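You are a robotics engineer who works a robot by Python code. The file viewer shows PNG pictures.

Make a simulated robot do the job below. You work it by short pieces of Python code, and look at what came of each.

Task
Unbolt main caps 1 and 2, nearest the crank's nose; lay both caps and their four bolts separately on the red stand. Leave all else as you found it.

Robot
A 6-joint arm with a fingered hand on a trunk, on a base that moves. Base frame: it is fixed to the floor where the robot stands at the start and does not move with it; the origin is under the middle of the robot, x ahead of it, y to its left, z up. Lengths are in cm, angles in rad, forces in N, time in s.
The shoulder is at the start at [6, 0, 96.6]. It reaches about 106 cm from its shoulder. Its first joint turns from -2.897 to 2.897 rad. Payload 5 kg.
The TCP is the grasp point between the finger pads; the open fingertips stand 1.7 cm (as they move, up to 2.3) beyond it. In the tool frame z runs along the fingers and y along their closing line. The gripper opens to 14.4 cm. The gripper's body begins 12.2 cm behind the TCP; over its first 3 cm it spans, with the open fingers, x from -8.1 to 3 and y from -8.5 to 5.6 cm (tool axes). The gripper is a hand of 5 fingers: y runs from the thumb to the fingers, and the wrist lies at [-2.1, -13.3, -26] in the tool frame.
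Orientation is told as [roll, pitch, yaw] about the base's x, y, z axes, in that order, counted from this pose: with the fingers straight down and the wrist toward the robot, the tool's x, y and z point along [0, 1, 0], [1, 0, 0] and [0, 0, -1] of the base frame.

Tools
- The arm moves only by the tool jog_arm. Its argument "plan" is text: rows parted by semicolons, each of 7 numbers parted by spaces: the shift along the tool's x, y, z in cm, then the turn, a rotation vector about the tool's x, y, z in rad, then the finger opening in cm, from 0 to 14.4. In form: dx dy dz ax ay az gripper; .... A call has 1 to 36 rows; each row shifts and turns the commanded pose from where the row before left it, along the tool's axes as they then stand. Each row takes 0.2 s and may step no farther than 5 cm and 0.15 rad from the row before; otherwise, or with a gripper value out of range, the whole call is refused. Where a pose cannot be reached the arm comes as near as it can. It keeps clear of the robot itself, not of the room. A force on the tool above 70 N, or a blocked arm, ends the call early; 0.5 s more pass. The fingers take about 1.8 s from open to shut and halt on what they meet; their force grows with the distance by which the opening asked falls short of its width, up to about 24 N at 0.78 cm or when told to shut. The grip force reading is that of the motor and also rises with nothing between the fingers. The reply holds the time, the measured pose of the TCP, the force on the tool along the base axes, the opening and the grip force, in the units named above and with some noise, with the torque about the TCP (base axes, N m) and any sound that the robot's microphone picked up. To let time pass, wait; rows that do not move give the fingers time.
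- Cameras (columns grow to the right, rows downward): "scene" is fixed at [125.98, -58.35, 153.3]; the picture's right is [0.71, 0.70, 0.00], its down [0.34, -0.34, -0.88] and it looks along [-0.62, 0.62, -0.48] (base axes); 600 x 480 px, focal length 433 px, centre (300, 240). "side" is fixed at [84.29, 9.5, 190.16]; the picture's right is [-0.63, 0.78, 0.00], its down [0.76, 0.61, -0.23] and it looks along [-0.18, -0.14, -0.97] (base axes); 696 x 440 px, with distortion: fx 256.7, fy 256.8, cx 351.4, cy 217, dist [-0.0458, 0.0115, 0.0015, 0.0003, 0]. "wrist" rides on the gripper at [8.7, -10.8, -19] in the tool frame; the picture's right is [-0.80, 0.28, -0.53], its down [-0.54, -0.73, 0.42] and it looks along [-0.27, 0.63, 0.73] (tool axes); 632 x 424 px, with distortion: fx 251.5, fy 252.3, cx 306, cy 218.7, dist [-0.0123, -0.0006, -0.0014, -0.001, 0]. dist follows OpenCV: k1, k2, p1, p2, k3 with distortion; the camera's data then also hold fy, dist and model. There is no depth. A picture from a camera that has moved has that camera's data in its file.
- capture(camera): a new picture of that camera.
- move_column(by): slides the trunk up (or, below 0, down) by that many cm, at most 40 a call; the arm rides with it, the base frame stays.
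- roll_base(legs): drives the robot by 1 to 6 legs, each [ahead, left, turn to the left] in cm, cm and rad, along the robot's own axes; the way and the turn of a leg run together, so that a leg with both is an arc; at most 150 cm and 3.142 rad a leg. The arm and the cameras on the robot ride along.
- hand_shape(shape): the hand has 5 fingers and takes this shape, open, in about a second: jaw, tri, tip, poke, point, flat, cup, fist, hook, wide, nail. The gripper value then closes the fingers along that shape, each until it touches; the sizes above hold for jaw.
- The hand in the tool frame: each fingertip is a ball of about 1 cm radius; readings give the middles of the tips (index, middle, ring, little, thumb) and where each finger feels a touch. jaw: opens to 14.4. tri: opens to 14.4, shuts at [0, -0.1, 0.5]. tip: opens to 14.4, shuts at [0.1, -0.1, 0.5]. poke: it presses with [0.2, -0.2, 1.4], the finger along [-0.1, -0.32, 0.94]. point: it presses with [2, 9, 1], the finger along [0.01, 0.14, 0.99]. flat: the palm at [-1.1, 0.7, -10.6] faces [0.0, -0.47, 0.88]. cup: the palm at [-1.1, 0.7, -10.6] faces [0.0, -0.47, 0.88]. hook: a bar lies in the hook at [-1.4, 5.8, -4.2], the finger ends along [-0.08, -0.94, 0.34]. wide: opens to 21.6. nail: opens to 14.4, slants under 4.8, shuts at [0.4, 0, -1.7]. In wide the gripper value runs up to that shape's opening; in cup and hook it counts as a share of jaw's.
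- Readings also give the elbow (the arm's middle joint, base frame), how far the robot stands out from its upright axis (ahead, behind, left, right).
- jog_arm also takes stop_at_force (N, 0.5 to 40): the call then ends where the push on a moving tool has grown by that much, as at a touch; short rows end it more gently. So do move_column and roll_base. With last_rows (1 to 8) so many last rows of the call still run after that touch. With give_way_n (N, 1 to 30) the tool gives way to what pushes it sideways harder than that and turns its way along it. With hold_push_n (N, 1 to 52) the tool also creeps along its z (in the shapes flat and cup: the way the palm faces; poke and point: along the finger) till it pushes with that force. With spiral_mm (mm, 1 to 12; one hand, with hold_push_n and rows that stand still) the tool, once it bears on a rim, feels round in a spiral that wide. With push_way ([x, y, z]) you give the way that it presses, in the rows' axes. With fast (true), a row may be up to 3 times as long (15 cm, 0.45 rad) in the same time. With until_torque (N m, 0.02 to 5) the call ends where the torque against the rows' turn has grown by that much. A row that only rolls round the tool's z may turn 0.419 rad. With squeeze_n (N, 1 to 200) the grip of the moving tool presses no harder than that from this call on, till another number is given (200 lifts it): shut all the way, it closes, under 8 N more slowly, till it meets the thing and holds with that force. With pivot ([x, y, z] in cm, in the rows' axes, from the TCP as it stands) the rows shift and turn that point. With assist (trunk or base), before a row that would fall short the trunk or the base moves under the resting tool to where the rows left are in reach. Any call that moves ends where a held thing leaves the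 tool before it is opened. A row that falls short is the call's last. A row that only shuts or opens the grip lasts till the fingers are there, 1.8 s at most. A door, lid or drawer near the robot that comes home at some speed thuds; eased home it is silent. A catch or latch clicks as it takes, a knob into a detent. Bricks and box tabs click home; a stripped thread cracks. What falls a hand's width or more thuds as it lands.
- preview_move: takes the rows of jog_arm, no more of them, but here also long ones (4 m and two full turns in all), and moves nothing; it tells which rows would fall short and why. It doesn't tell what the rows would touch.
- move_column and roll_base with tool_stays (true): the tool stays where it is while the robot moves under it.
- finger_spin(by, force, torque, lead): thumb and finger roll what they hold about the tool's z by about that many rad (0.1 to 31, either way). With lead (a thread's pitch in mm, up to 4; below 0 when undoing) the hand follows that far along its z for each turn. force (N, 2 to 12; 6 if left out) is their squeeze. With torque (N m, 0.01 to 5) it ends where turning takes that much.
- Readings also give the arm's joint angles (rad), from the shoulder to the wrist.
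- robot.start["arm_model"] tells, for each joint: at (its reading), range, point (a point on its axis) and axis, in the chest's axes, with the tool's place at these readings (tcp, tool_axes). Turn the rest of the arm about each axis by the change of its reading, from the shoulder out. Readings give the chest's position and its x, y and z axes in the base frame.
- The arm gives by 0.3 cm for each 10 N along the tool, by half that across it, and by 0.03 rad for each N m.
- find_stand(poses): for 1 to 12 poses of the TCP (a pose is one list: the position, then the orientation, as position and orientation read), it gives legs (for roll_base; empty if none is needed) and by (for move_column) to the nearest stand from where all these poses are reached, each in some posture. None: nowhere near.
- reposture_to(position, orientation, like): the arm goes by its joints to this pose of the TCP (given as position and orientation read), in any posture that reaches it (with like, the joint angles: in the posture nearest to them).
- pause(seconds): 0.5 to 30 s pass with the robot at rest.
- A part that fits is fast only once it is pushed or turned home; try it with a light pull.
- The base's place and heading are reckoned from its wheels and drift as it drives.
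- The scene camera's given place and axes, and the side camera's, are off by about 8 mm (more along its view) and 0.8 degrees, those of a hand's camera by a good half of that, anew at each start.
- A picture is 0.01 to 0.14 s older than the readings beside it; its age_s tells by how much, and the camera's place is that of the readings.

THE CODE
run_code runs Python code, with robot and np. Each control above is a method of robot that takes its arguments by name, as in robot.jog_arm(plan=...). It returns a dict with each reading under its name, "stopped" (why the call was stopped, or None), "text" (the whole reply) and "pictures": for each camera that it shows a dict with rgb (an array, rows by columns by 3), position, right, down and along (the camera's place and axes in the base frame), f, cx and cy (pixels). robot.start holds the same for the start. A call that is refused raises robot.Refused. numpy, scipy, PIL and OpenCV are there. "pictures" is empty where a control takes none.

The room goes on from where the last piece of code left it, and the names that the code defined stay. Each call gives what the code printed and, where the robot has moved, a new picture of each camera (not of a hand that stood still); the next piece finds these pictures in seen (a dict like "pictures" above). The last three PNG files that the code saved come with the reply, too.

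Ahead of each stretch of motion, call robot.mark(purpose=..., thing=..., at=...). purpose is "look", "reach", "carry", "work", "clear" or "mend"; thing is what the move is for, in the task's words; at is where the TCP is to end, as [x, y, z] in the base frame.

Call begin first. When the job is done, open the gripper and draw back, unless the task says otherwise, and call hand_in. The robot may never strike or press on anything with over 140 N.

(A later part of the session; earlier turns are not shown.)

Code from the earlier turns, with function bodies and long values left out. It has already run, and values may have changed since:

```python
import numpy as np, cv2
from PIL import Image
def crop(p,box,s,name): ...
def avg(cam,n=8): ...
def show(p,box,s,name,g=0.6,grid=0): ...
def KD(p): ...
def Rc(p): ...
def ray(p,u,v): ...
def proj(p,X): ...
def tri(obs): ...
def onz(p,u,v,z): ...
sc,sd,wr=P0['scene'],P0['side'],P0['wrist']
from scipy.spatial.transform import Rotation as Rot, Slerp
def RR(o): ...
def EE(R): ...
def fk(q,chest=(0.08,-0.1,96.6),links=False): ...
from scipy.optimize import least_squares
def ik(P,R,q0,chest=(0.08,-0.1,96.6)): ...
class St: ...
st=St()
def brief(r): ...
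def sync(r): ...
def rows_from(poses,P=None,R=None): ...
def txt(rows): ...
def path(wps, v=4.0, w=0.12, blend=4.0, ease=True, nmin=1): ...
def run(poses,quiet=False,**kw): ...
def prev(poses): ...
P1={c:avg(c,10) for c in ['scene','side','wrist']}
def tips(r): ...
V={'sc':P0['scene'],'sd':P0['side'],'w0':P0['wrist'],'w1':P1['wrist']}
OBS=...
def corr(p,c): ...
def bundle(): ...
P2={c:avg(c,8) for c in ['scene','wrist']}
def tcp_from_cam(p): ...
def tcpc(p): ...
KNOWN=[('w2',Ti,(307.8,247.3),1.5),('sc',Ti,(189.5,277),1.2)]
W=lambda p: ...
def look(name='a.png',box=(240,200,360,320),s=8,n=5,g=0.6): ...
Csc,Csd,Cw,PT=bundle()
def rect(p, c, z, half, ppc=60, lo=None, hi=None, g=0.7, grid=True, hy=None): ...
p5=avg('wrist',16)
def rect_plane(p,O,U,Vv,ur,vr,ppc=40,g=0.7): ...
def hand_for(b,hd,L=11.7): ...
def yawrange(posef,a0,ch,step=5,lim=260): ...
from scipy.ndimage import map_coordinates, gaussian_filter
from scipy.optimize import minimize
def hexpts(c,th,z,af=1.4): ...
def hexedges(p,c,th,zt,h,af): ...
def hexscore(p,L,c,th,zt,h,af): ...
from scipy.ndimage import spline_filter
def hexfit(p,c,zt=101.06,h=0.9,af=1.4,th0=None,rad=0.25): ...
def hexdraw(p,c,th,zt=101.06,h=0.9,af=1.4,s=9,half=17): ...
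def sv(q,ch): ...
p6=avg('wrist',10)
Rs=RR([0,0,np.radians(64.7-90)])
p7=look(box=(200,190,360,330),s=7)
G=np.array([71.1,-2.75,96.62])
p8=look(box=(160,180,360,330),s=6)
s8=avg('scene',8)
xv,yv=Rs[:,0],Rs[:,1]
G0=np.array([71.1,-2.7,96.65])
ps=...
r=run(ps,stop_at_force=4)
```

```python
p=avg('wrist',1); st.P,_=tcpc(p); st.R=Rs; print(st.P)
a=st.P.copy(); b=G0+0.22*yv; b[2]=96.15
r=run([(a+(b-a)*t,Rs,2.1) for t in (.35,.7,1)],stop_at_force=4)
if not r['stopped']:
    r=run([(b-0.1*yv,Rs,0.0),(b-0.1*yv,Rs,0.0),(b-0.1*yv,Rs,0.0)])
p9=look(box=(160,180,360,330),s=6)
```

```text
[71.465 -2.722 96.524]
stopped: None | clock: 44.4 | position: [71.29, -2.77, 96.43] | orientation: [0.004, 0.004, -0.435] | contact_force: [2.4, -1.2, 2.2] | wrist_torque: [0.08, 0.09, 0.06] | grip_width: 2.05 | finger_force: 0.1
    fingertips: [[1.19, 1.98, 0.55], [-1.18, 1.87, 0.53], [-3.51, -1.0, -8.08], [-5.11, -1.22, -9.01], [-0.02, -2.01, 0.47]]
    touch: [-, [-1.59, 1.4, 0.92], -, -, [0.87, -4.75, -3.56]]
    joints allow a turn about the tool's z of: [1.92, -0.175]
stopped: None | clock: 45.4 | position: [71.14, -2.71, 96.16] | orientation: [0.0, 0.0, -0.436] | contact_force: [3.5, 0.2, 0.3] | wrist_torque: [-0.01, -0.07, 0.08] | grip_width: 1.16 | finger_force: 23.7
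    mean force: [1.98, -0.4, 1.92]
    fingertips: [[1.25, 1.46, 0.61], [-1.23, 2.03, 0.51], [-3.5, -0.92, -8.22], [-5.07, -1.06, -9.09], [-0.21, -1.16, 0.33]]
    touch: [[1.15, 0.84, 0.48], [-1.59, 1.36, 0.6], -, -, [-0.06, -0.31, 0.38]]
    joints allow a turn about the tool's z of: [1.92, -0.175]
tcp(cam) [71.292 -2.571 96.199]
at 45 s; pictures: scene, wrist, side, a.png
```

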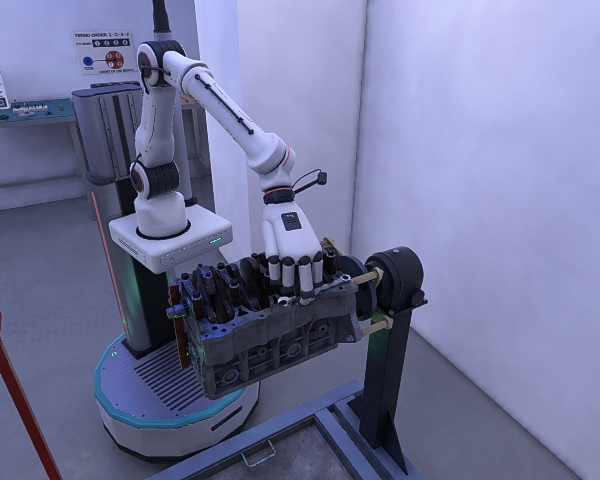

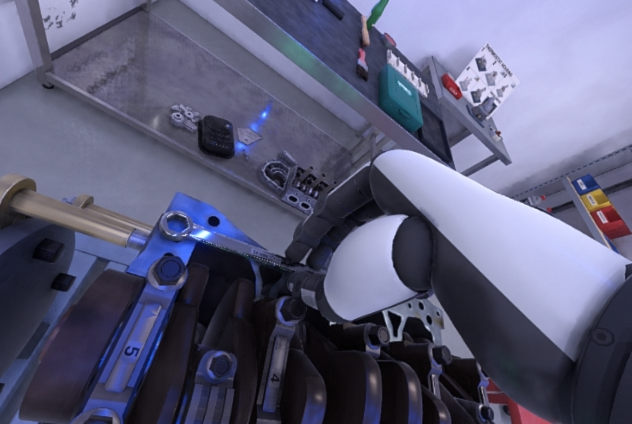

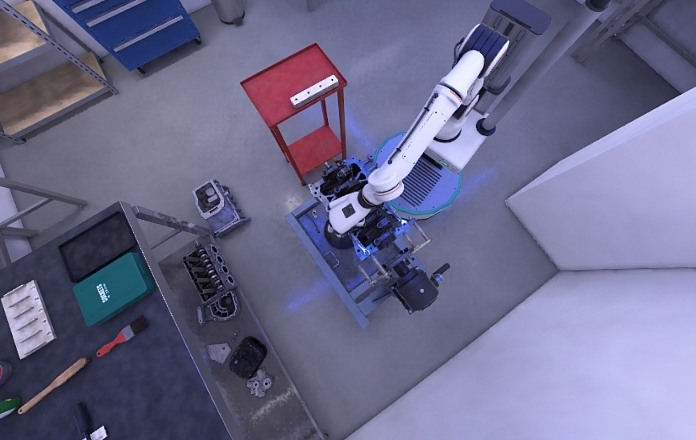

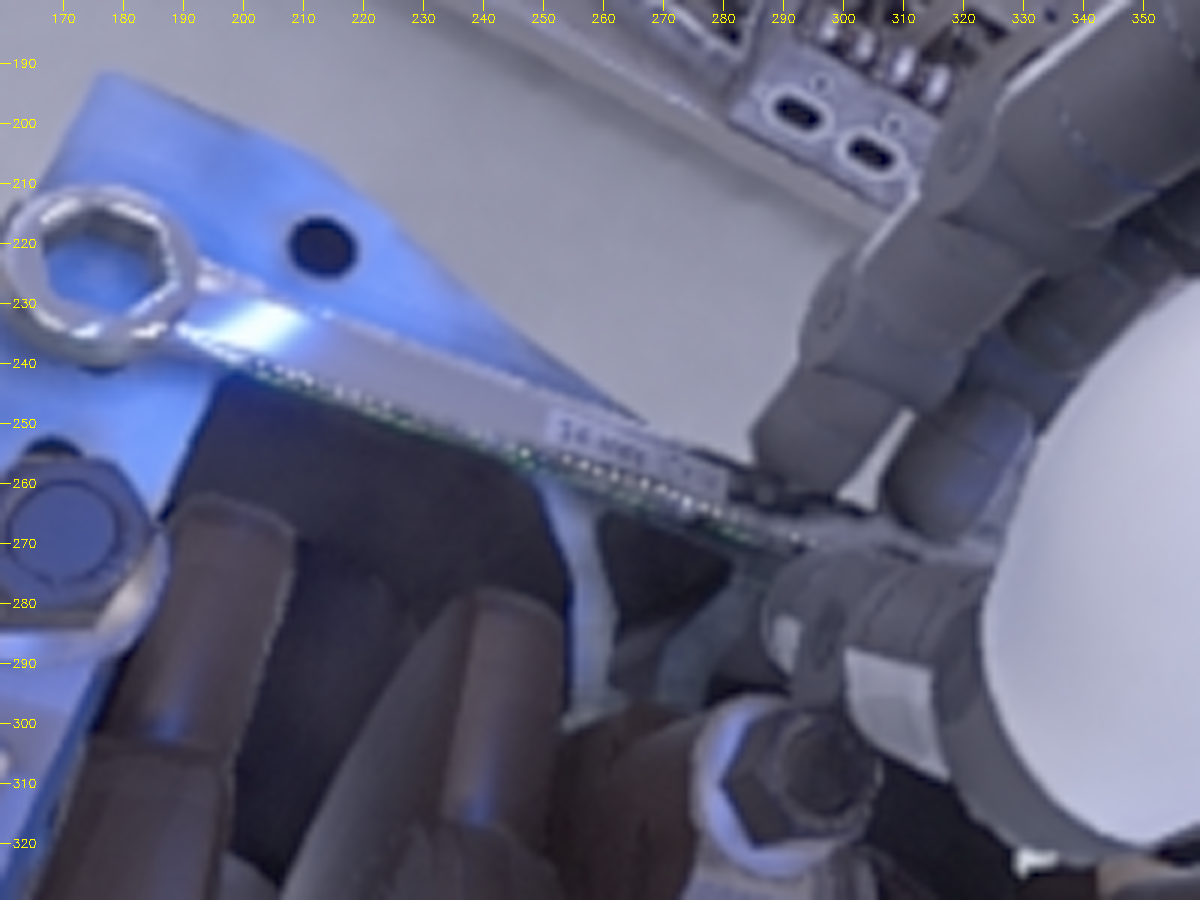

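```python
robot.mark(purpose='carry',thing='spanner',at=[71.2,-2.7,104])
st.P,_=tcpc(p9)
a=st.P.copy()
r=run([(a+[0,0,z],Rs,0.0) for z in (0.3,0.7,1.2,1.8,2.6,3.8,5.2,6.6,7.5,7.8)])
p10=look(box=(140,170,360,330),s=5,n=10); s10=avg('scene',8); show(s10,(255,215,375,305),9,'b.png',grid=10)
```

```text
stopped: None | clock: 47.9 | position: [71.09, -2.71, 104.05] | orientation: [0.001, 0.001, -0.438] | contact_force: [0.1, 0.1, -0.8] | wrist_torque: [-0.01, 0.02, -0.02] | grip_width: 1.01 | finger_force: 24.2
    fingertips: [[1.26, 1.45, 0.64], [-1.24, 1.64, 0.39], [-3.51, -0.61, -9.31], [-5.25, -0.81, -9.99], [-0.07, -1.21, 0.28]]
    touch: [[1.22, 0.74, 0.48], [-1.2, 1.09, 0.44], -, -, [-0.05, -0.36, 0.43]]
    joints allow a turn about the tool's z of: [1.745, -2.269]
tcp(cam) [ 70.932  -2.701 103.987]
at 48 s; pictures: scene, wrist, side, a.png, b.png
```

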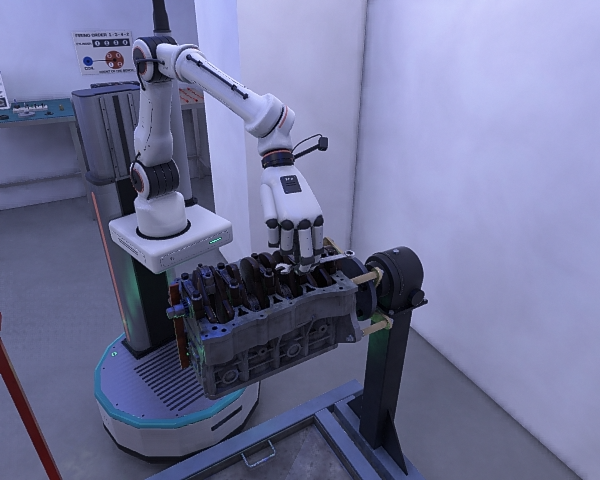

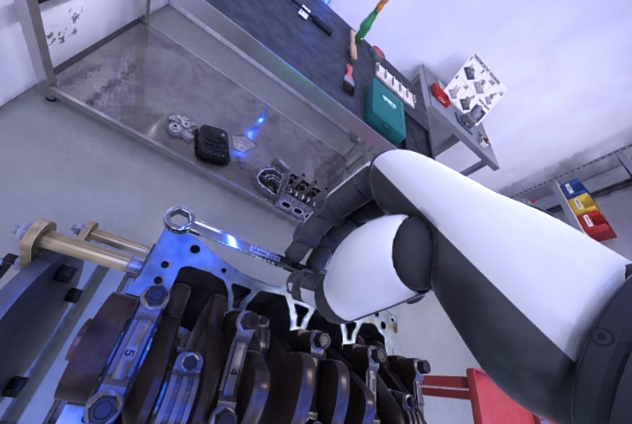

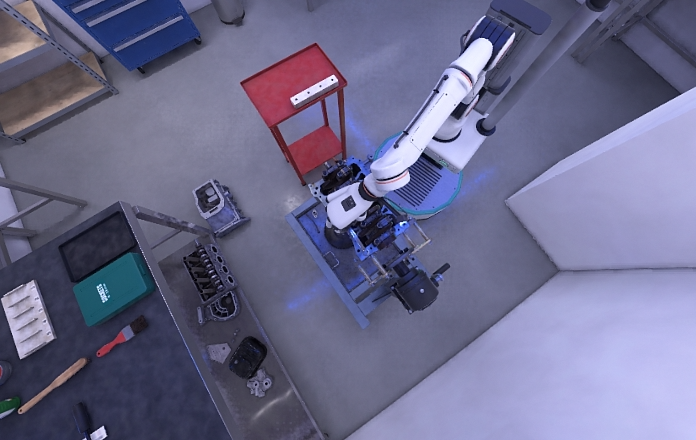

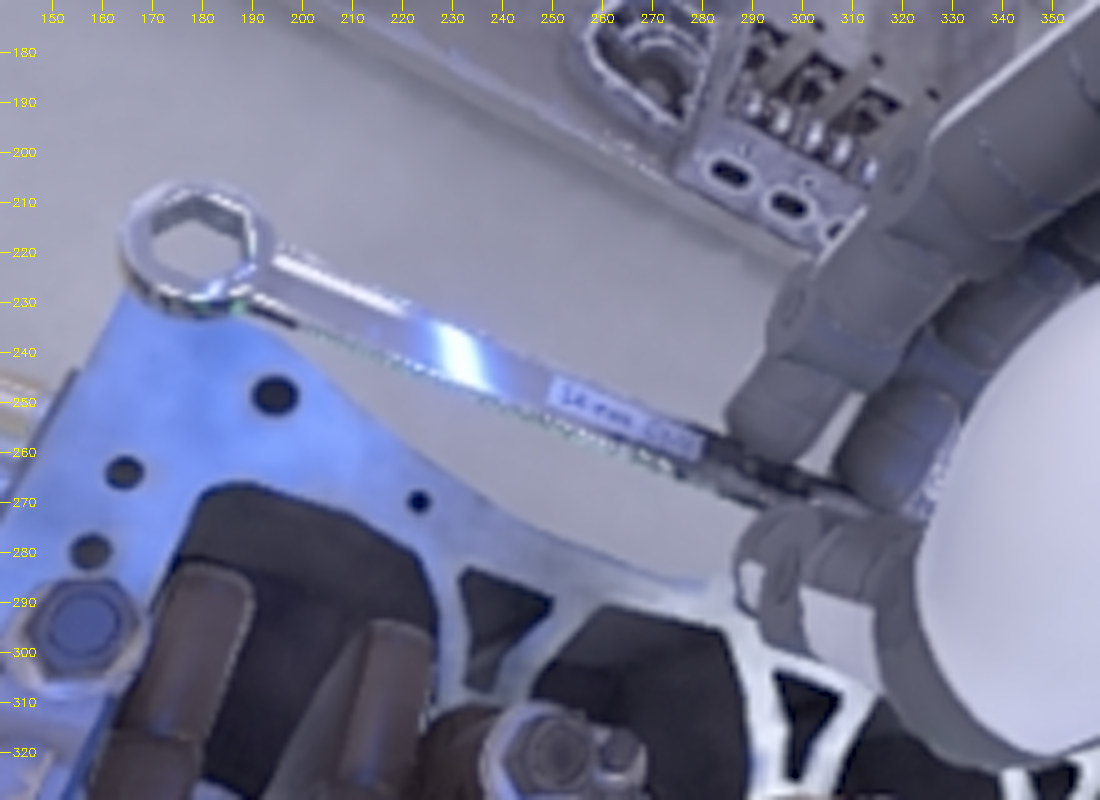

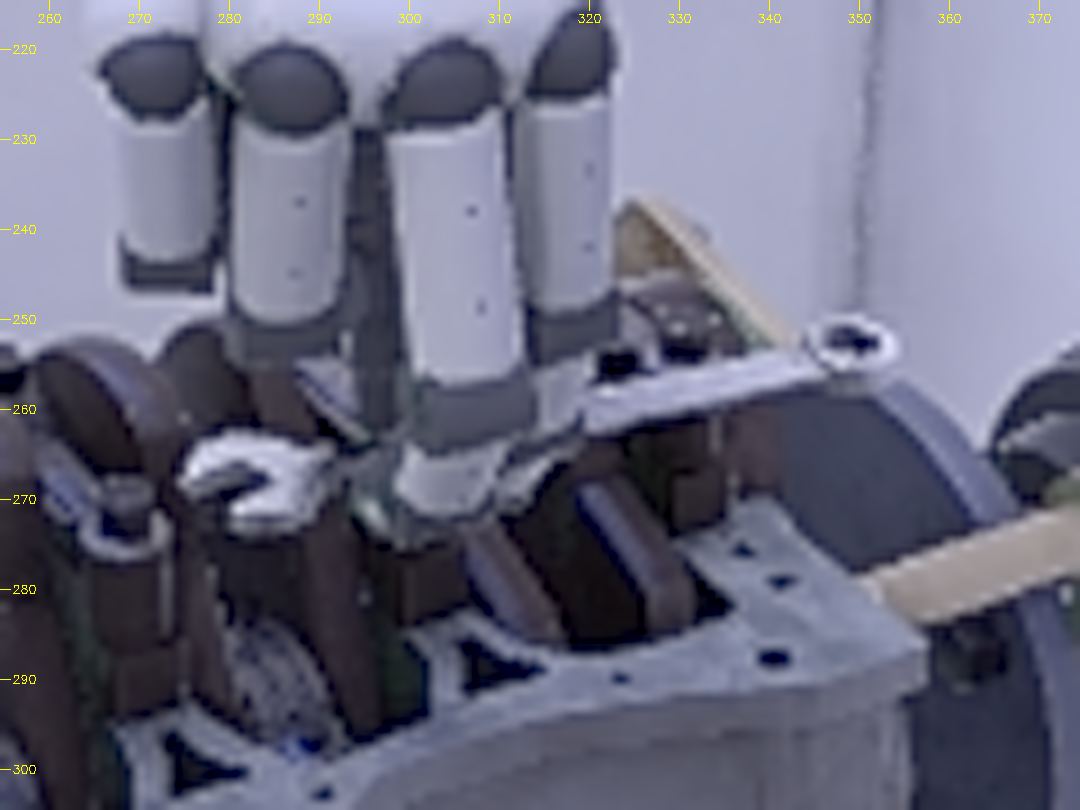

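```python
def toolcam(p):
    # the corrected wrist camera expressed in the tool frame
    P,R=tcpc(p); q=W(p); o=dict(q)
    o['position']=R.T@(q['position']-P)
    for k in ('right','down','along'): o[k]=R.T@q[k]
    return o
Pq,Rq=tcpc(p10)
X,e=tri([(W(p10),178.5,217.3),(corr(s10,Csc),349,252.6)]); print(X,e,Rq.T@(X-Pq))
X8=np.array([76.043,7.916,96.106]); P8,R8=tcpc(p8); print(R8.T@(X8-P8))
X,e=tri([(corr(s10,Csc),349,252.6),(corr(avg('side',4),Csd),*proj(corr(sd,Csd),X)[0])])
tc=toolcam(p10); print(tc['position'])
ex,ey,ez=np.eye(3)
def rtool(p,z,c=(11.6,-1),half=2,ppc=110,g=0.9):
    return rect_plane(toolcam(p),np.array([0,0,z]),ex,ey,(c[0]-half,c[0]+half),(c[1]-half,c[1]+half),ppc,g)
Image.fromarray(np.hstack([rtool(p8,0.58,(11.6,0)),rtool(p9,0.1,(11.4,-2)),rtool(p10,0.1,(11.5,-1.2))])).save('a.png')
Image.fromarray(rect_plane(tc,np.array([0,0,0.3]),ex,ey,(-2,14),(-4,3),70,0.9)).save('b.png')
o,d=ray(corr(s10,Csc),282.5,268); print('open end on scene ray', [Rq.T@(o+d*(z-o[2])/d[2]-Pq) for z in (103.5,103.8)])
```

```text
[ 74.732   8.436 102.993] [0.08, 0.08] [11.696 -1.294  0.986]
[11.589 -0.012  0.592]
[  9.246 -11.254 -19.671]
open end on scene ray [array([-4.104,  0.417,  0.489]), array([-4.241,  0.861,  0.189])]
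at 48 s; pictures: a.png, b.png
```

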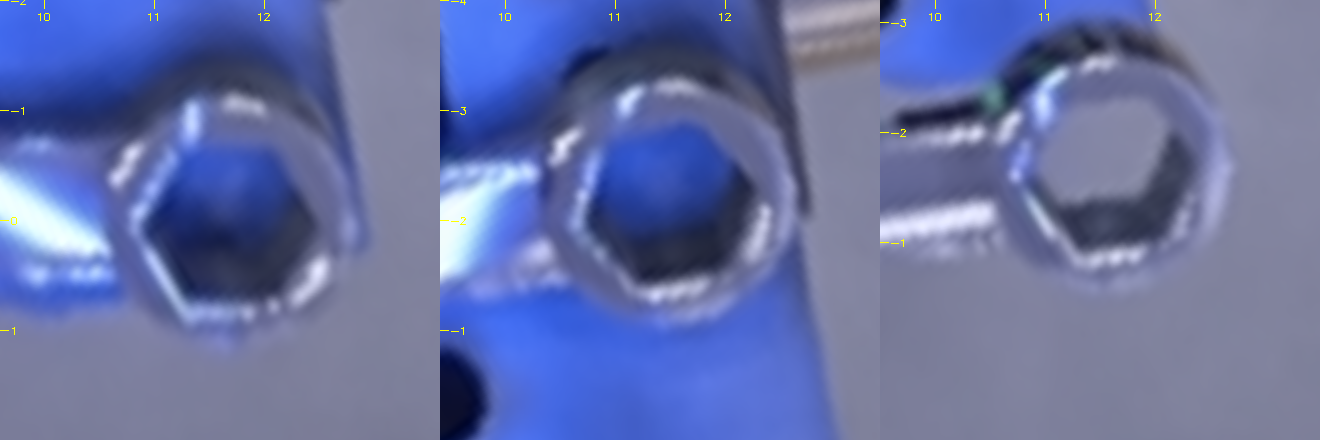

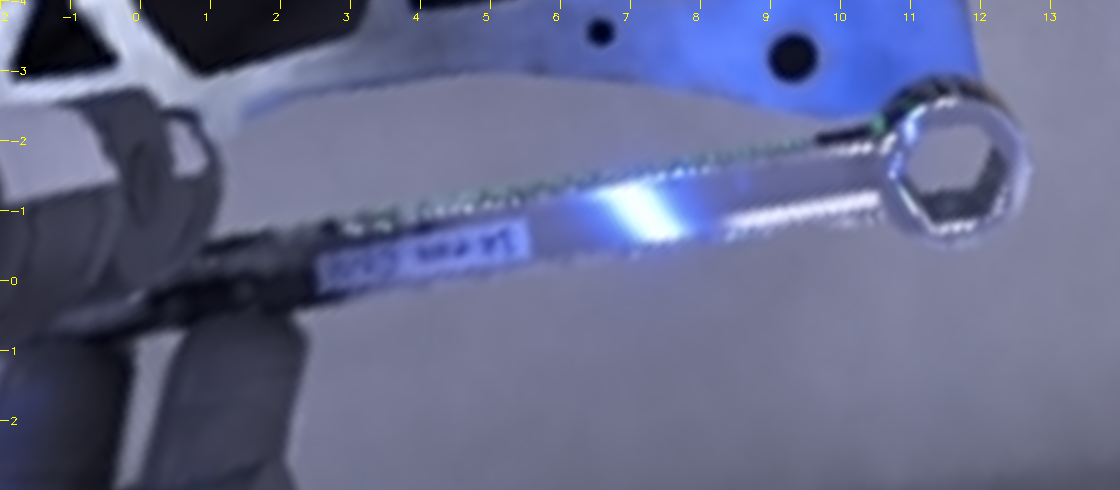

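```python
V.update(w6=p6,w8=p8,w10=p10,w5=p5)
for v,d in {'w6':{'h6':(164,259.7),'h5':(157,275.7),'5b':(155.3,289.3),'4b':(253,317)},
            'w8':{'h6':(176.3,240.2),'5b':(173.5,270),'4b':(293,308.5)},
            'w10':{'h6':(164.4,264),'h5':(157.6,279.8),'5b':(156,295),'4b':(251,320.3)},
            'w5':{'h2':(291.5,207.3),'h3':(305.3,208.8),'1a':(291.3,276.2)}}.items():
    for n,uv in d.items(): OBS[n][v]=uv
def shift(p,t):
    q=dict(p); q['position']=np.array(p['position'])+t; return q
def bundle2():
    names=list(OBS);X0=np.array([PT[n] for n in names]); wv=[v for v in V if v[0]=='w']; nb=18+3*len(wv)
    def cams(x):
        C={'sc':corr(V['sc'],x[:6]),'sd':corr(V['sd'],x[6:12])}
        for i,v in enumerate(wv): C[v]=shift(corr(V[v],x[12:18]),x[18+3*i:21+3*i])
        return C
    def f(x,det=False):
        C=cams(x);X=dict(zip(names,x[nb:].reshape(-1,3)));res=[]
        for v in V:
            ns=[n for n in names if v in OBS[n]]
            e=proj(C[v],[X[n] for n in ns])-np.array([OBS[n][v] for n in ns]);res+=list(e.ravel()/0.4)
            if det: print(v,'rms',np.sqrt((e**2).mean()).round(2),end='; ')
        for v,p,uv,sg in KNOWN: res+=list((proj(C[v],p)[0]-uv)/sg)
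        zs=[p[2] for n,p in X.items() if n[0] in '12345']; res+=list((np.array(zs)-np.mean(zs))/0.03)
        zs=[p[2] for n,p in X.items() if n[0] in 'hn']; res+=list((np.array(zs)-np.mean(zs))/0.03); res.append((np.mean(zs)-95.22)/0.1)
        sg=np.r_[[.5,.5,1.5,.009,.009,.009]*2,[.3,.3,.6,.005,.005,.005],[.08]*(3*len(wv))]
        return np.r_[res,x[:nb]/sg]
    s=least_squares(f,np.r_[Csc,Csd,Cw,np.zeros(nb-18),X0.ravel()],loss='soft_l1',f_scale=2)
    f(s.x,True); print(); print(s.x[:18].reshape(3,6)*[1,1,1,57.3,57.3,57.3]); print(dict(zip(wv,s.x[18:nb].reshape(-1,3).round(2).tolist())))
    return s.x[:6],s.x[6:12],s.x[12:18],dict(zip(names,s.x[nb:].reshape(-1,3)))
Csc,Csd,Cw,PT=bundle2()
for k in ['1a','1b','2a','2b','h1','sA','sB','rk1','rk2']: print(k,PT[k])
X,e=tri([(W(p10),178.5,217.3),(corr(s10,Csc),349,252.6)]); print(X,e,Rq.T@(X-Pq))
X8,e=tri([(W(p6),174.5,230.3),(W(p8),189,205.5),(W(P2['wrist']),84,38),(corr(sc,Csc),350.5,282)]);print(X8,e,R8.T@(X8-P8))
```

```text
sc rms 0.19; sd rms 0.28; w0 rms 0.15; w1 rms 0.23; w2 rms 0.24; w4 rms 0.2; w6 rms 0.2; w8 rms 0.65; w10 rms 0.27; w5 rms 0.19; 
[[ 0.173  0.689  3.014  0.461  0.326  0.157]
 [ 0.495 -0.267  0.059  0.298  0.247  0.215]
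 [-0.028 -0.133 -0.716  0.398 -0.255  0.124]]
{'w0': [0.01, -0.02, -0.05], 'w1': [0.01, -0.06, 0.02], 'w2': [-0.01, 0.1, -0.03], 'w4': [-0.03, -0.02, 0.01], 'w6': [0.07, 0.01, -0.01], 'w8': [-0.06, 0.01, 0.09], 'w10': [0.09, -0.03, -0.01], 'w5': [-0.08, -0.03, -0.0]}
1a [ 54.074 -20.115 100.965]
1b [ 60.944 -21.932 100.964]
2a [ 56.074 -12.406 100.959]
2b [ 62.999 -14.214 100.95 ]
h1 [ 68.238 -21.166  95.26 ]
sA [ 46.978 -90.667  85.666]
sB [ 55.921 -62.45   85.564]
rk1 [ 39.325 -63.695  87.415]
rk2 [ 40.55  -59.372  87.378]
[ 74.787   8.378 102.917] [0.02, 0.02] [11.667 -1.22   1.062]
[76.088  7.865 96.043] [0.07, 0.05, 0.12, 0.01] [11.562  0.049  0.655]
at 48 s; pictures: none, as the robot has not moved
```

```python
class Sp: pass
sp=Sp(); sp.top=np.array([11.67,-1.22,1.06]); sp.grip=np.array([0,0.28,0.15]); sp.roll=0.0
def spR():
    x=sp.top-sp.grip; x/=np.linalg.norm(x); y=np.cross([0,0,1],x); y/=np.linalg.norm(y); z=np.cross(x,y)
    return np.c_[x,y,z]@Rot.from_rotvec([sp.roll,0,0]).as_matrix()
def sp_pose(xy,ztop,hd,tilt=0.0):
    # ring's top centre at xy,ztop ; handle points along hd (deg); tilt>0: handle higher than ring
    Rb=RR([0,0,np.radians(hd+90)])@Rot.from_rotvec([0,-np.radians(tilt),0]).as_matrix()
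    R=Rb@spR().T; return np.array([xy[0],xy[1],ztop])-R@sp.top,R,0.0
ZT=100.96; HEX={'1a':9,'1b':39,'2a':48,'2b':43}
def ring_now(p=None):
    P,R=(st.P,st.R) if p is None else tcpc(p); return P+R@sp.top
st.P,st.R=tcpc(p10)
goal=sp_pose(PT['2b'],ZT+0.8+0.55,-77)
robot.mark(purpose='carry',thing='spanner to the far bolt of main cap 2',at=goal[0].tolist())
ps=path([sp_pose((73,4),105.2,-110),sp_pose((64,-12.5),105.0,-80),goal],v=2.6,w=0.09,blend=2.5)
prev(ps); r=run(ps)
def rview(n=8,name='a.png'):
    p=avg('wrist',n); s=avg('scene',n); X=ring_now(p)
    u,v=np.round(proj(W(p),X)[0]).astype(int); a=show(p,(u-30,v-30,u+30,v+30),10,name,grid=5,g=0.7)
    u,v=np.round(proj(corr(s,Csc),X)[0]).astype(int); b=show(s,(u-20,v-18,u+20,v+22),15,name,grid=5,g=0.7)
    Image.fromarray(np.hstack([a,b])).save(name); print('ring (model)',X); return p,s
p11,s11=rview()
```

```text
every row is in reach
fingertips at the last pose, as now bent (base frame): [[66.8, -24.4, 101.9], [67.3, -26.7, 101.9], [65.4, -30.0, 111.4], [65.4, -31.7, 112.0], [64.4, -25.9, 102.1]]
stopped: None | clock: 51.4 | position: [65.49, -25.7, 102.43] | orientation: [0.078, 0.007, 0.102] | contact_force: [-0.1, -1.3, -0.2] | wrist_torque: [-0.08, 0.02, 0.02] | grip_width: 0.99 | finger_force: 24.0
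    fingertips: [[1.26, 1.45, 0.64], [-1.36, 1.72, 0.51], [-3.51, -0.61, -9.31], [-5.25, -0.81, -9.99], [-0.07, -1.21, 0.28]]
    touch: [[1.05, 0.74, 0.5], [-1.41, 1.03, 0.41], -, -, [-0.03, -0.48, 0.42]]
    joints allow a turn about the tool's z of: [2.443, -1.222]
ring (model) [ 63.166 -14.058 102.134]
at 51 s; pictures: scene, wrist, side, a.png
```

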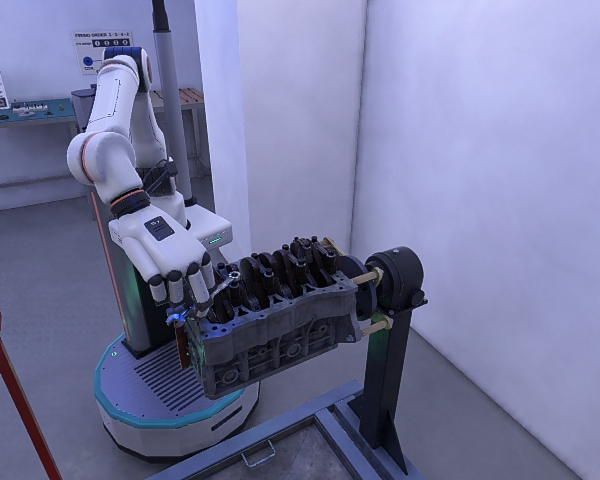

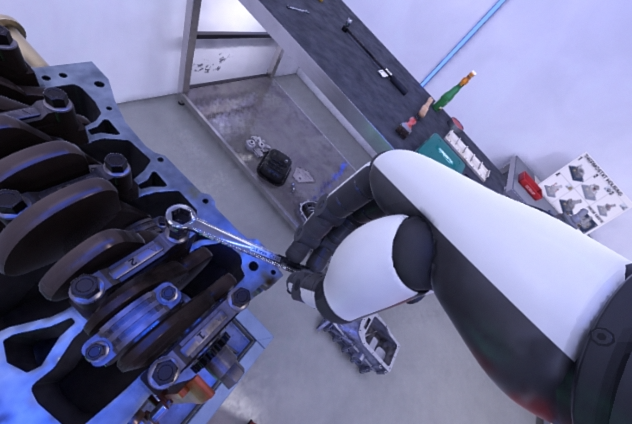

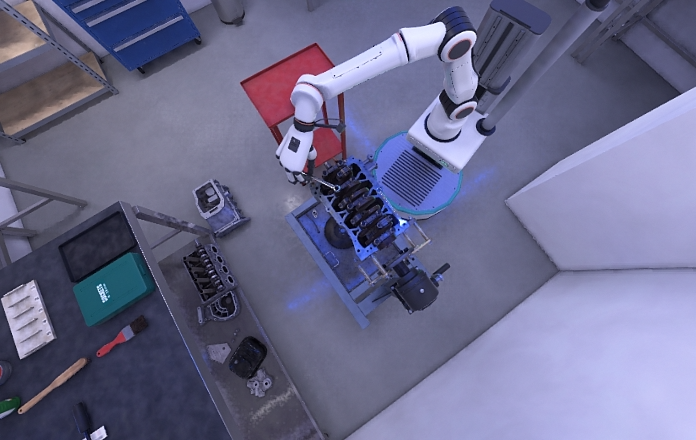

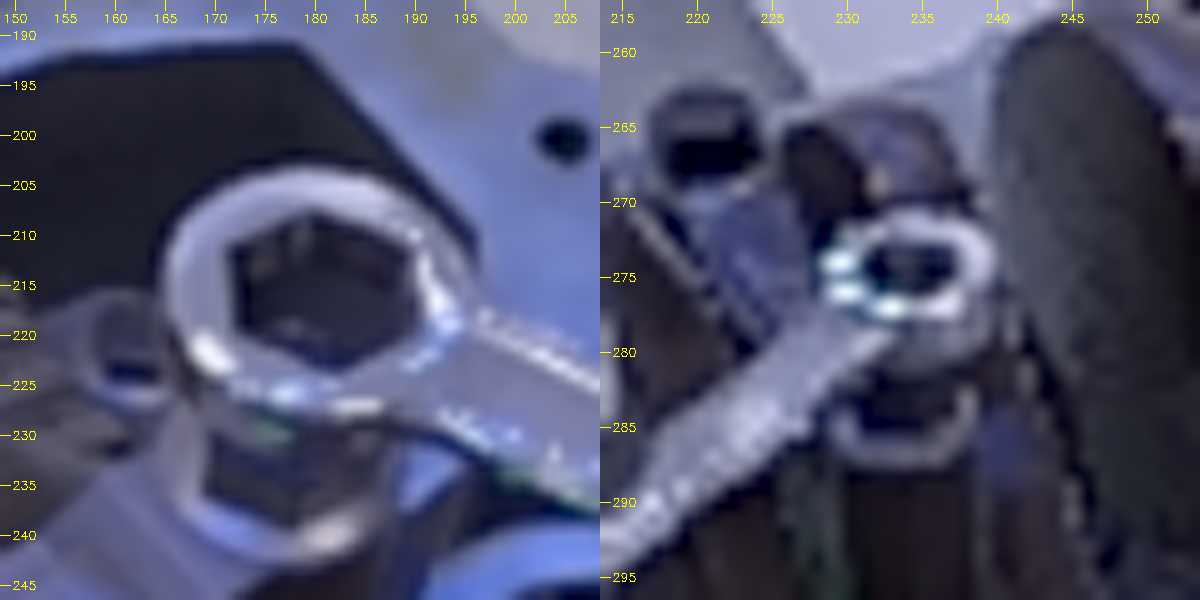

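```python
def Lof(p): return [spline_filter(np.log(np.asarray(p['rgb'],float)[...,k]+25)) for k in range(3)]
def edge_score(p,L,pts,off=0.7):
    uv=proj(p,pts); d=np.gradient(uv,axis=0); ln=np.linalg.norm(d,axis=1,keepdims=True); n=np.c_[-d[:,1],d[:,0]]/(ln+1e-9)
    f=lambda q:np.array([map_coordinates(L[k],[q[:,1],q[:,0]],order=3,prefilter=False) for k in range(3)])
    return np.sqrt(np.linalg.norm(f(uv+off*n)-f(uv-off*n),axis=0)+1e-3)
def ringmodel(c,z,th,afi=1.47,ro=1.13):
    H=hexpts(c,th,z,afi); t=np.linspace(.15,.85,6)[:,None]
    segs=[H[i]+(H[i+1]-H[i])*t for i in range(6)]
    a=th+np.radians(np.linspace(45,315,30)); segs.append(np.c_[c[0]+ro*np.cos(a),c[1]+ro*np.sin(a),np.full(30,z-0.1)])
    return segs
def ringfit(pc,X,hd):
    L=Lof(pc)
    def f(x): return -sum(edge_score(pc,L,s_).sum()*(1 if len(s_)<10 else .6) for s_ in ringmodel(x[:2],X[2],x[2]))
    x0=np.array([X[0],X[1],np.radians(hd)]); sim=np.vstack([x0,x0+[.08,0,0],x0+[0,.08,0],x0+[0,0,.06]])
    s=minimize(f,x0,method='Nelder-Mead',options={'initial_simplex':sim,'xatol':2e-3,'fatol':1e-3}); return np.r_[s.x[:2],X[2]],np.degrees(s.x[2])
def register(p,keys,show_=True):
    pc=W(p); ds=[]
    for k in keys:
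        c,th,sc_=hexfit(pc,PT[k],zt=ZT+DZ.get(k,0),th0=HEX.get(k)); ds.append(c-HB.get(k,PT[k][:2]))
        if show_: print('  ',k,ds[-1],round(th,1),round(sc_,1))
    d=np.median(ds,0); return shift(pc,-np.r_[d,0])
DZ={};HB={}
def overlay(pc,X,hd,bolt,name='a.png',half=26,s=14,s_img=None):
    u,v=np.round(proj(pc,X-[0,0,.8])[0]).astype(int); x0,y0=u-half,v-half
    a=show(pc,(x0,y0,u+half,v+half),s,name,grid=5,g=0.7)
    def pl(a,pc,pts,col,x0,y0,s): cv2.polylines(a,[((proj(pc,pts)-[x0,y0]+.5)*s).astype(np.int32)],False,col,1)
    for sg in ringmodel(X[:2],X[2],np.radians(hd)): pl(a,pc,sg,(255,0,0),x0,y0,s)
    pl(a,pc,hexpts(PT[bolt],np.radians(HEX[bolt]),ZT-0.9),(0,255,0),x0,y0,s)
    if s_img is not None:
        c=corr(s_img,Csc); u,v=np.round(proj(c,X-[0,0,.8])[0]).astype(int); s2=28
        b=show(c,(u-9,v-13,u+9,v+13),s2,name,grid=5,g=.7)
        for sg in ringmodel(X[:2],X[2],np.radians(hd)): pl(b,c,sg,(255,0,0),u-9,v-13,s2)
        pl(b,c,hexpts(PT[bolt],np.radians(HEX[bolt]),ZT-0.9),(0,255,0),u-9,v-13,s2)
        a=np.hstack([a,b])
    Image.fromarray(a).save(name)
pc=register(p11,['1a','1b','2a'])
X,e=tri([(pc,180.7,215.6),(corr(s11,Csc),234,274.3)]); print(X,e)
Xr,hd=ringfit(pc,X,-77); print(Xr,hd,Xr-PT['2b'])
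overlay(pc,Xr,hd,'2b',s_img=s11)
Pq,Rq=tcpc(p11); print('ring in tool',Rq.T@(Xr+(W(p11)['position']-pc['position'])-Pq))
```

```text
1a [-0.054 -0.113] 13.2 18.4
   1b [ 0.027 -0.082] 38.7 16.3
   2a [-0.065 -0.071] 50.9 18.7
[ 63.286 -14.104 102.46 ] [0.04, 0.04]
[ 63.354 -14.054 102.46 ] -77.4252208437079 [0.355 0.16  1.51 ]
ring in tool [11.604 -1.095  0.727]
at 51 s; pictures: a.png
```

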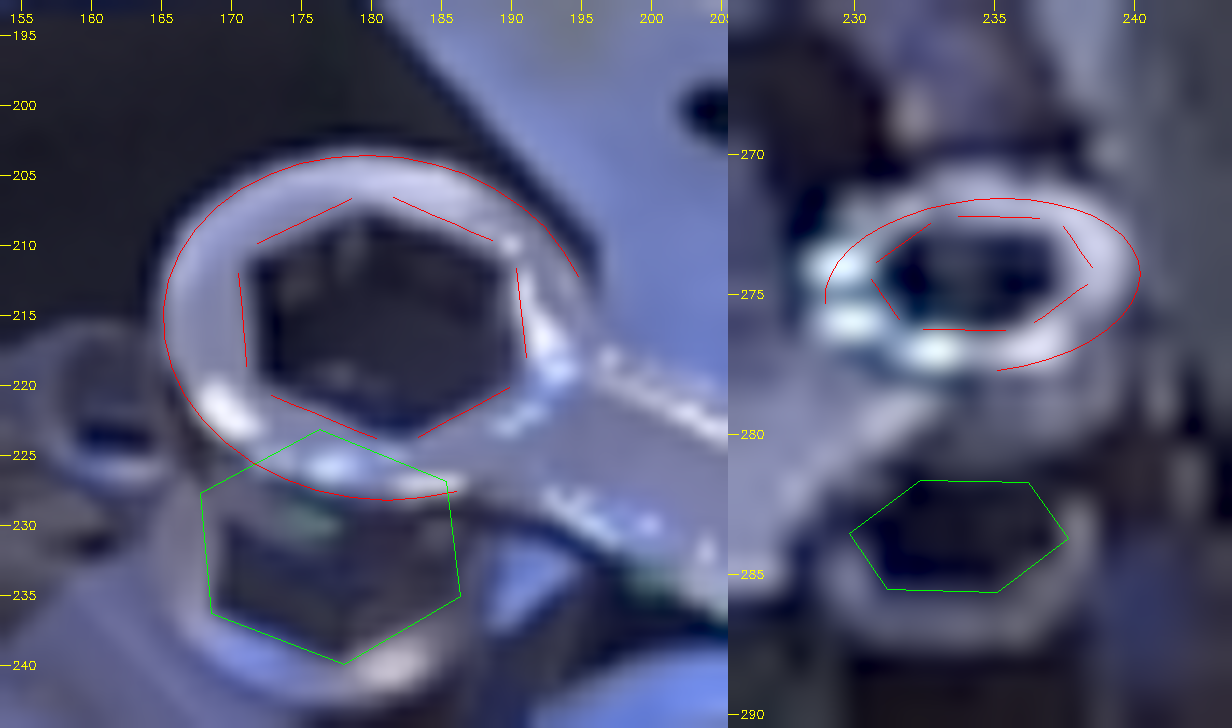

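```python
def nudge(d,n=3,dyaw=0.0,about=None,**kw):
    d=np.array(d,float); P0_,R0_=st.P.copy(),st.R.copy(); c=P0_+R0_@sp.top if about is None else about
    ps=[]
    for t in np.linspace(0,1,n+1)[1:]:
        Q=Rot.from_rotvec([0,0,np.radians(dyaw)*t]).as_matrix(); ps.append((c+d*t+Q@(P0_-c),Q@R0_,st.g))
    return run(ps,**kw)
sp.top=np.array([11.62,-1.12,0.8])
r=nudge((-0.32,-0.18,-0.52))
p12,s12=rview()
pc=register(p12,['1a','1b','2a'])
Xr,hd=ringfit(pc,Xr+[-.32,-.18,-.52],-77); print(Xr,hd,Xr-PT['2b'])
overlay(pc,Xr,hd,'2b',s_img=s12)
```

```text
stopped: None | clock: 52.4 | position: [65.19, -25.89, 101.88] | orientation: [0.079, 0.007, 0.102] | contact_force: [-0.3, -0.2, -0.6] | wrist_torque: [0.0, 0.01, 0.0] | grip_width: 0.99 | finger_force: 24.2
    fingertips: [[1.26, 1.45, 0.64], [-1.36, 1.72, 0.51], [-3.51, -0.61, -9.31], [-5.25, -0.81, -9.99], [-0.07, -1.21, 0.28]]
    touch: [[1.07, 0.73, 0.45], [-1.44, 1.01, 0.32], -, -, [-0.02, -0.39, 0.38]]
    joints allow a turn about the tool's z of: [2.618, -1.396]
ring (model) [ 62.85  -14.463 101.856]
   1a [-0.038  0.178] 9.9 13.4
   1b [0.128 0.012] 44.3 10.1
   2a [-0.046  0.104] 48.3 11.8
[ 63.07  -14.238 101.94 ] -75.22339273898906 [ 0.071 -0.024  0.99 ]
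at 52 s; pictures: scene, wrist, side, a.png
```

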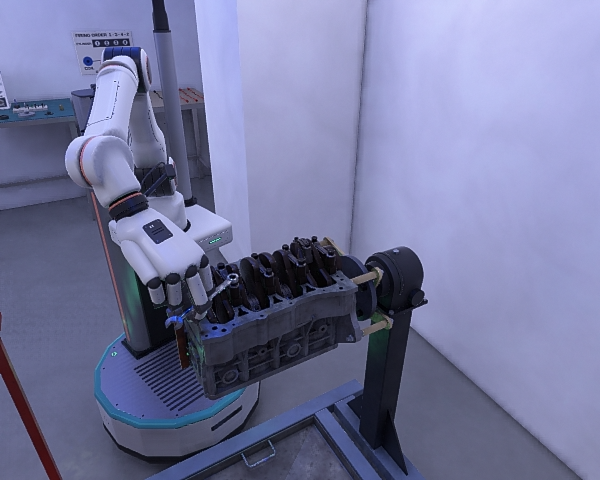

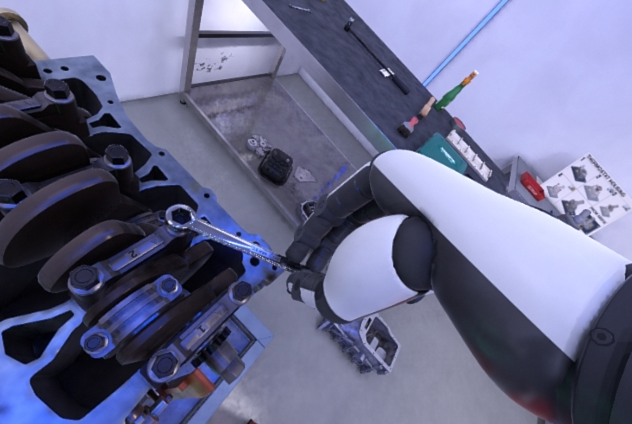

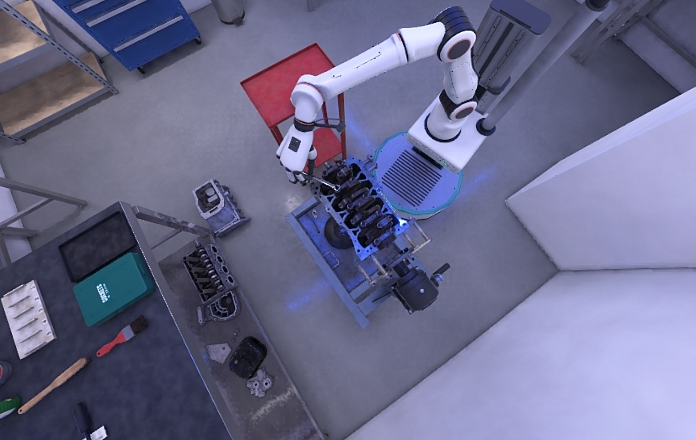

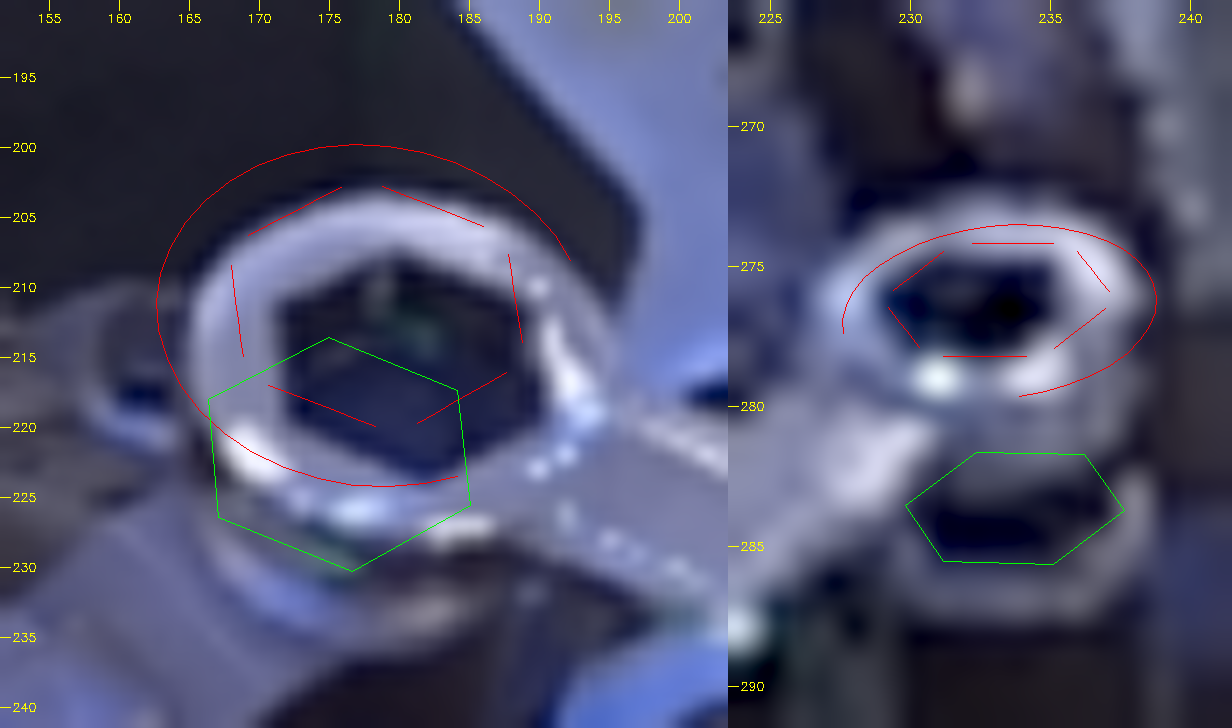

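```python
def hex_samples(pc,k,d=(0,0),th=None):
    E=hexedges(pc,PT[k][:2]+d,np.radians(HEX[k] if th is None else th),ZT+DZ.get(k,0),0.9,1.4); t=np.linspace(.12,.88,6)[:,None]
    return [(a+(b-a)*t,w_) for a,b,w_ in E]
def fast_score(pc,L,segs,shifts):
    pts=np.vstack([s_ for s_,w_ in segs]); wt=np.concatenate([[w_]*len(s_) for s_,w_ in segs])
    uv=proj(pc,pts); ns=[];i=0
    for s_,w_ in segs:
        d=np.gradient(uv[i:i+len(s_)],axis=0); i+=len(s_); ns.append(np.c_[-d[:,1],d[:,0]]/(np.linalg.norm(d,axis=1,keepdims=True)+1e-9))
    n=np.vstack(ns); J=[(proj(pc,pts+0.1*e)-uv)/0.1 for e in np.eye(3)]
    sh=np.atleast_2d(shifts); U=uv[None]+sum(sh[:,j,None,None]*J[j][None] for j in range(sh.shape[1]))
    f=lambda q:np.array([map_coordinates(L[c],[q[...,1],q[...,0]],order=3,prefilter=False) for c in range(3)])
    return (np.sqrt(np.linalg.norm(f(U+.7*n)-f(U-.7*n),axis=0)+1e-3)*wt).sum(1)
def grid2(rad,stp):
    g=np.arange(-rad,rad+1e-6,stp); return np.array([(a,b) for a in g for b in g])
def best_shift(pc,L,segs,rad=0.6):
    G_=grid2(rad,0.04); s_=fast_score(pc,L,segs,G_); b=G_[s_.argmax()]
    G_=b+grid2(0.05,0.01); s_=fast_score(pc,L,segs,G_); return G_[s_.argmax()],s_.max()
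def register(p,keys,verbose=True):
    pc=W(p); L=Lof(pc)
    d,_=best_shift(pc,L,sum([hex_samples(pc,k) for k in keys],[])); pc=shift(pc,-np.r_[d,0])
    if verbose: print('cam shift',-d,{k:best_shift(pc,L,hex_samples(pc,k),0.16)[0].round(2).tolist() for k in keys})
    return pc
def ringfit(pc,X,hd,rad=0.6):
    L=Lof(pc); best=None
    for da in np.arange(-6,6.1,1.5):
        segs=[(s_,1 if len(s_)<10 else .6) for s_ in ringmodel(X[:2],X[2],np.radians(hd+da),afi=1.42)]
        d,s_=best_shift(pc,L,segs,rad if da==-6 else rad)
        if best is None or s_>best[0]: best=(s_,X+np.r_[d,0],hd+da)
    return best[1],best[2]
HEX.update({'1a':10.5,'2a':49})
for k in ('3a','3b','4a','4b'):
    o=[hexfit(W(p),PT[k],zt=ZT) for p in (P1['wrist'],P2['wrist'],p5)]; print(k,[(np.round(c-PT[k][:2],2).tolist(),round(t)) for c,t,_ in o])
    HEX[k]=np.degrees(np.angle(np.mean([np.exp(6j*np.radians(t)) for c,t,_ in o]))/6)%60
for p,z in ((p11,102.45),(p12,101.92)):
    pc=register(p,['1a','1b','2a','3b','4b'])
    Xr,hd=ringfit(pc,np.r_[PT['2b'][:2],z],-77); print(Xr,hd,Xr-PT['2b'])
overlay(pc,Xr,hd,'2b',s_img=s12)
```

```text
3a [([0.12, 0.04], 8), ([0.13, -0.13], 4), ([0.19, 0.01], 4)]
3b [([0.04, 0.06], 25), ([0.08, -0.13], 17), ([0.11, 0.0], 18)]
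4a [([0.08, 0.07], 53), ([0.1, -0.09], 51), ([0.15, 0.04], 51)]
4b [([0.0, 0.08], 33), ([0.05, -0.1], 30), ([0.06, 0.01], 23)]
cam shift [0.05 0.09] {'1a': [0.0, -0.03], '1b': [0.08, 0.01], '2a': [-0.01, 0.02], '3b': [-0.01, 0.07], '4b': [-0.12, -0.05]}
[ 63.349 -14.054 102.45 ] -77.0 [0.35 0.16 1.5 ]
cam shift [0.12 0.16] {'1a': [-0.02, 0.0], '1b': [0.05, 0.0], '2a': [-0.01, 0.03], '3b': [0.05, 0.04], '4b': [-0.02, -0.08]}
[ 62.989 -14.334 101.92 ] -75.5 [-0.01 -0.12  0.97]
at 52 s; pictures: a.png
```

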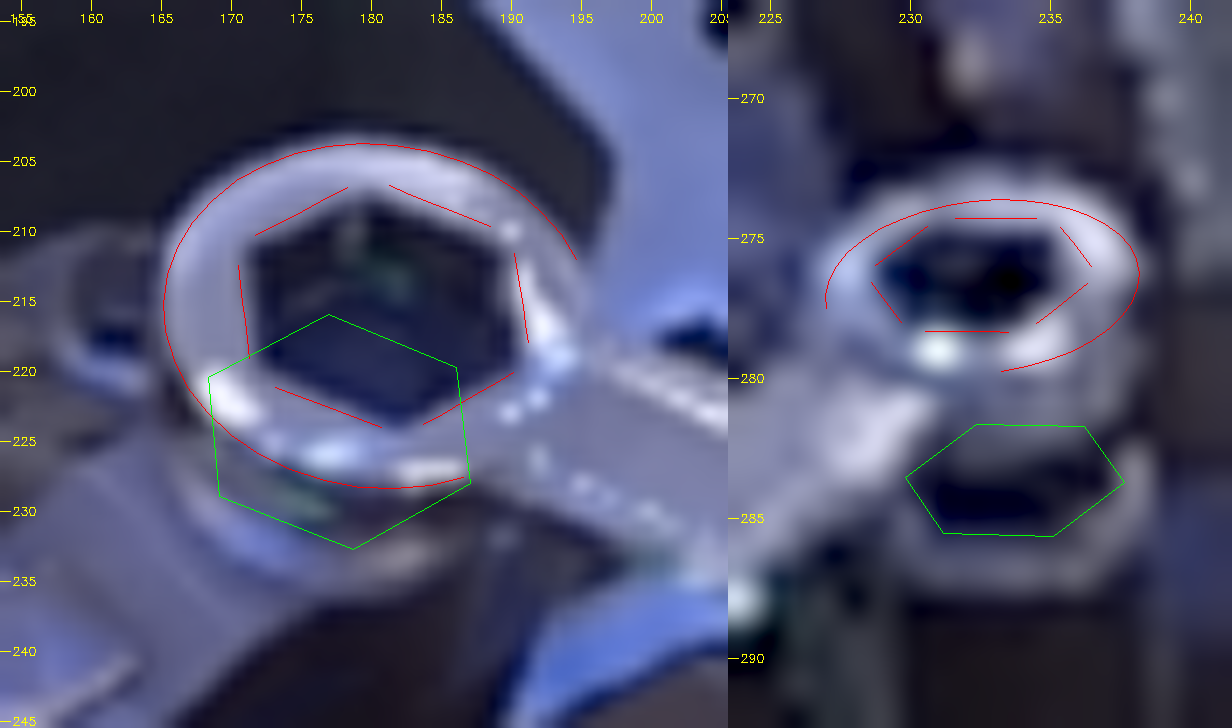

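```python
robot.mark(purpose='work',thing='far bolt of main cap 2',at=(st.P+[0.04,0.1,-1.0]).tolist())
a=st.P+[0.04,0.10,0]
r=run([(a+[0,0,-z],st.R,0.0) for z in (0.03,0.15,0.3,0.45,0.6,0.75,0.9)],stop_at_force=1.8)
def measure(bolt,hd,z,keys,n=6):
    global pl_,sl_
    pl_=avg('wrist',n); sl_=avg('scene',n); pc=register(pl_,keys)
    Xr,h=ringfit(pc,np.r_[PT[bolt][:2],z],hd); print('ring',Xr,h,'offset',Xr-PT[bolt],'px',proj(pc,Xr)[0],'model',ring_now(pl_))
    overlay(pc,Xr,h,bolt,s_img=sl_); return Xr,h
Xr,h=measure('2b',-77,ring_now()[2],['1a','1b','2a','3b','4b'])
```

```text
stopped: None | clock: 54.3 | position: [65.26, -25.8, 101.01] | orientation: [0.08, 0.007, 0.099] | contact_force: [-0.3, -0.9, -0.4] | wrist_torque: [0.03, 0.01, -0.04] | grip_width: 0.96 | finger_force: 23.6
    fingertips: [[1.25, 1.45, 0.49], [-1.36, 1.72, 0.51], [-3.51, -0.61, -9.31], [-5.25, -0.81, -9.99], [-0.07, -1.21, 0.28]]
    touch: [[1.08, 0.63, 0.52], [-1.44, 1.04, 0.5], -, -, [0.01, -0.37, 0.42]]
    joints allow a turn about the tool's z of: [2.618, -1.396]
cam shift [0.03 0.01] {'1a': [-0.05, -0.06], '1b': [0.07, -0.07], '2a': [-0.02, 0.03], '3b': [0.09, 0.11], '4b': [0.05, 0.08]}
ring [ 63.139 -14.164 101.144] -77.0 offset [0.14  0.05  0.194] px [181.4   213.529] model [ 62.897 -14.248 101.183]
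at 54 s; pictures: scene, wrist, side, a.png
```

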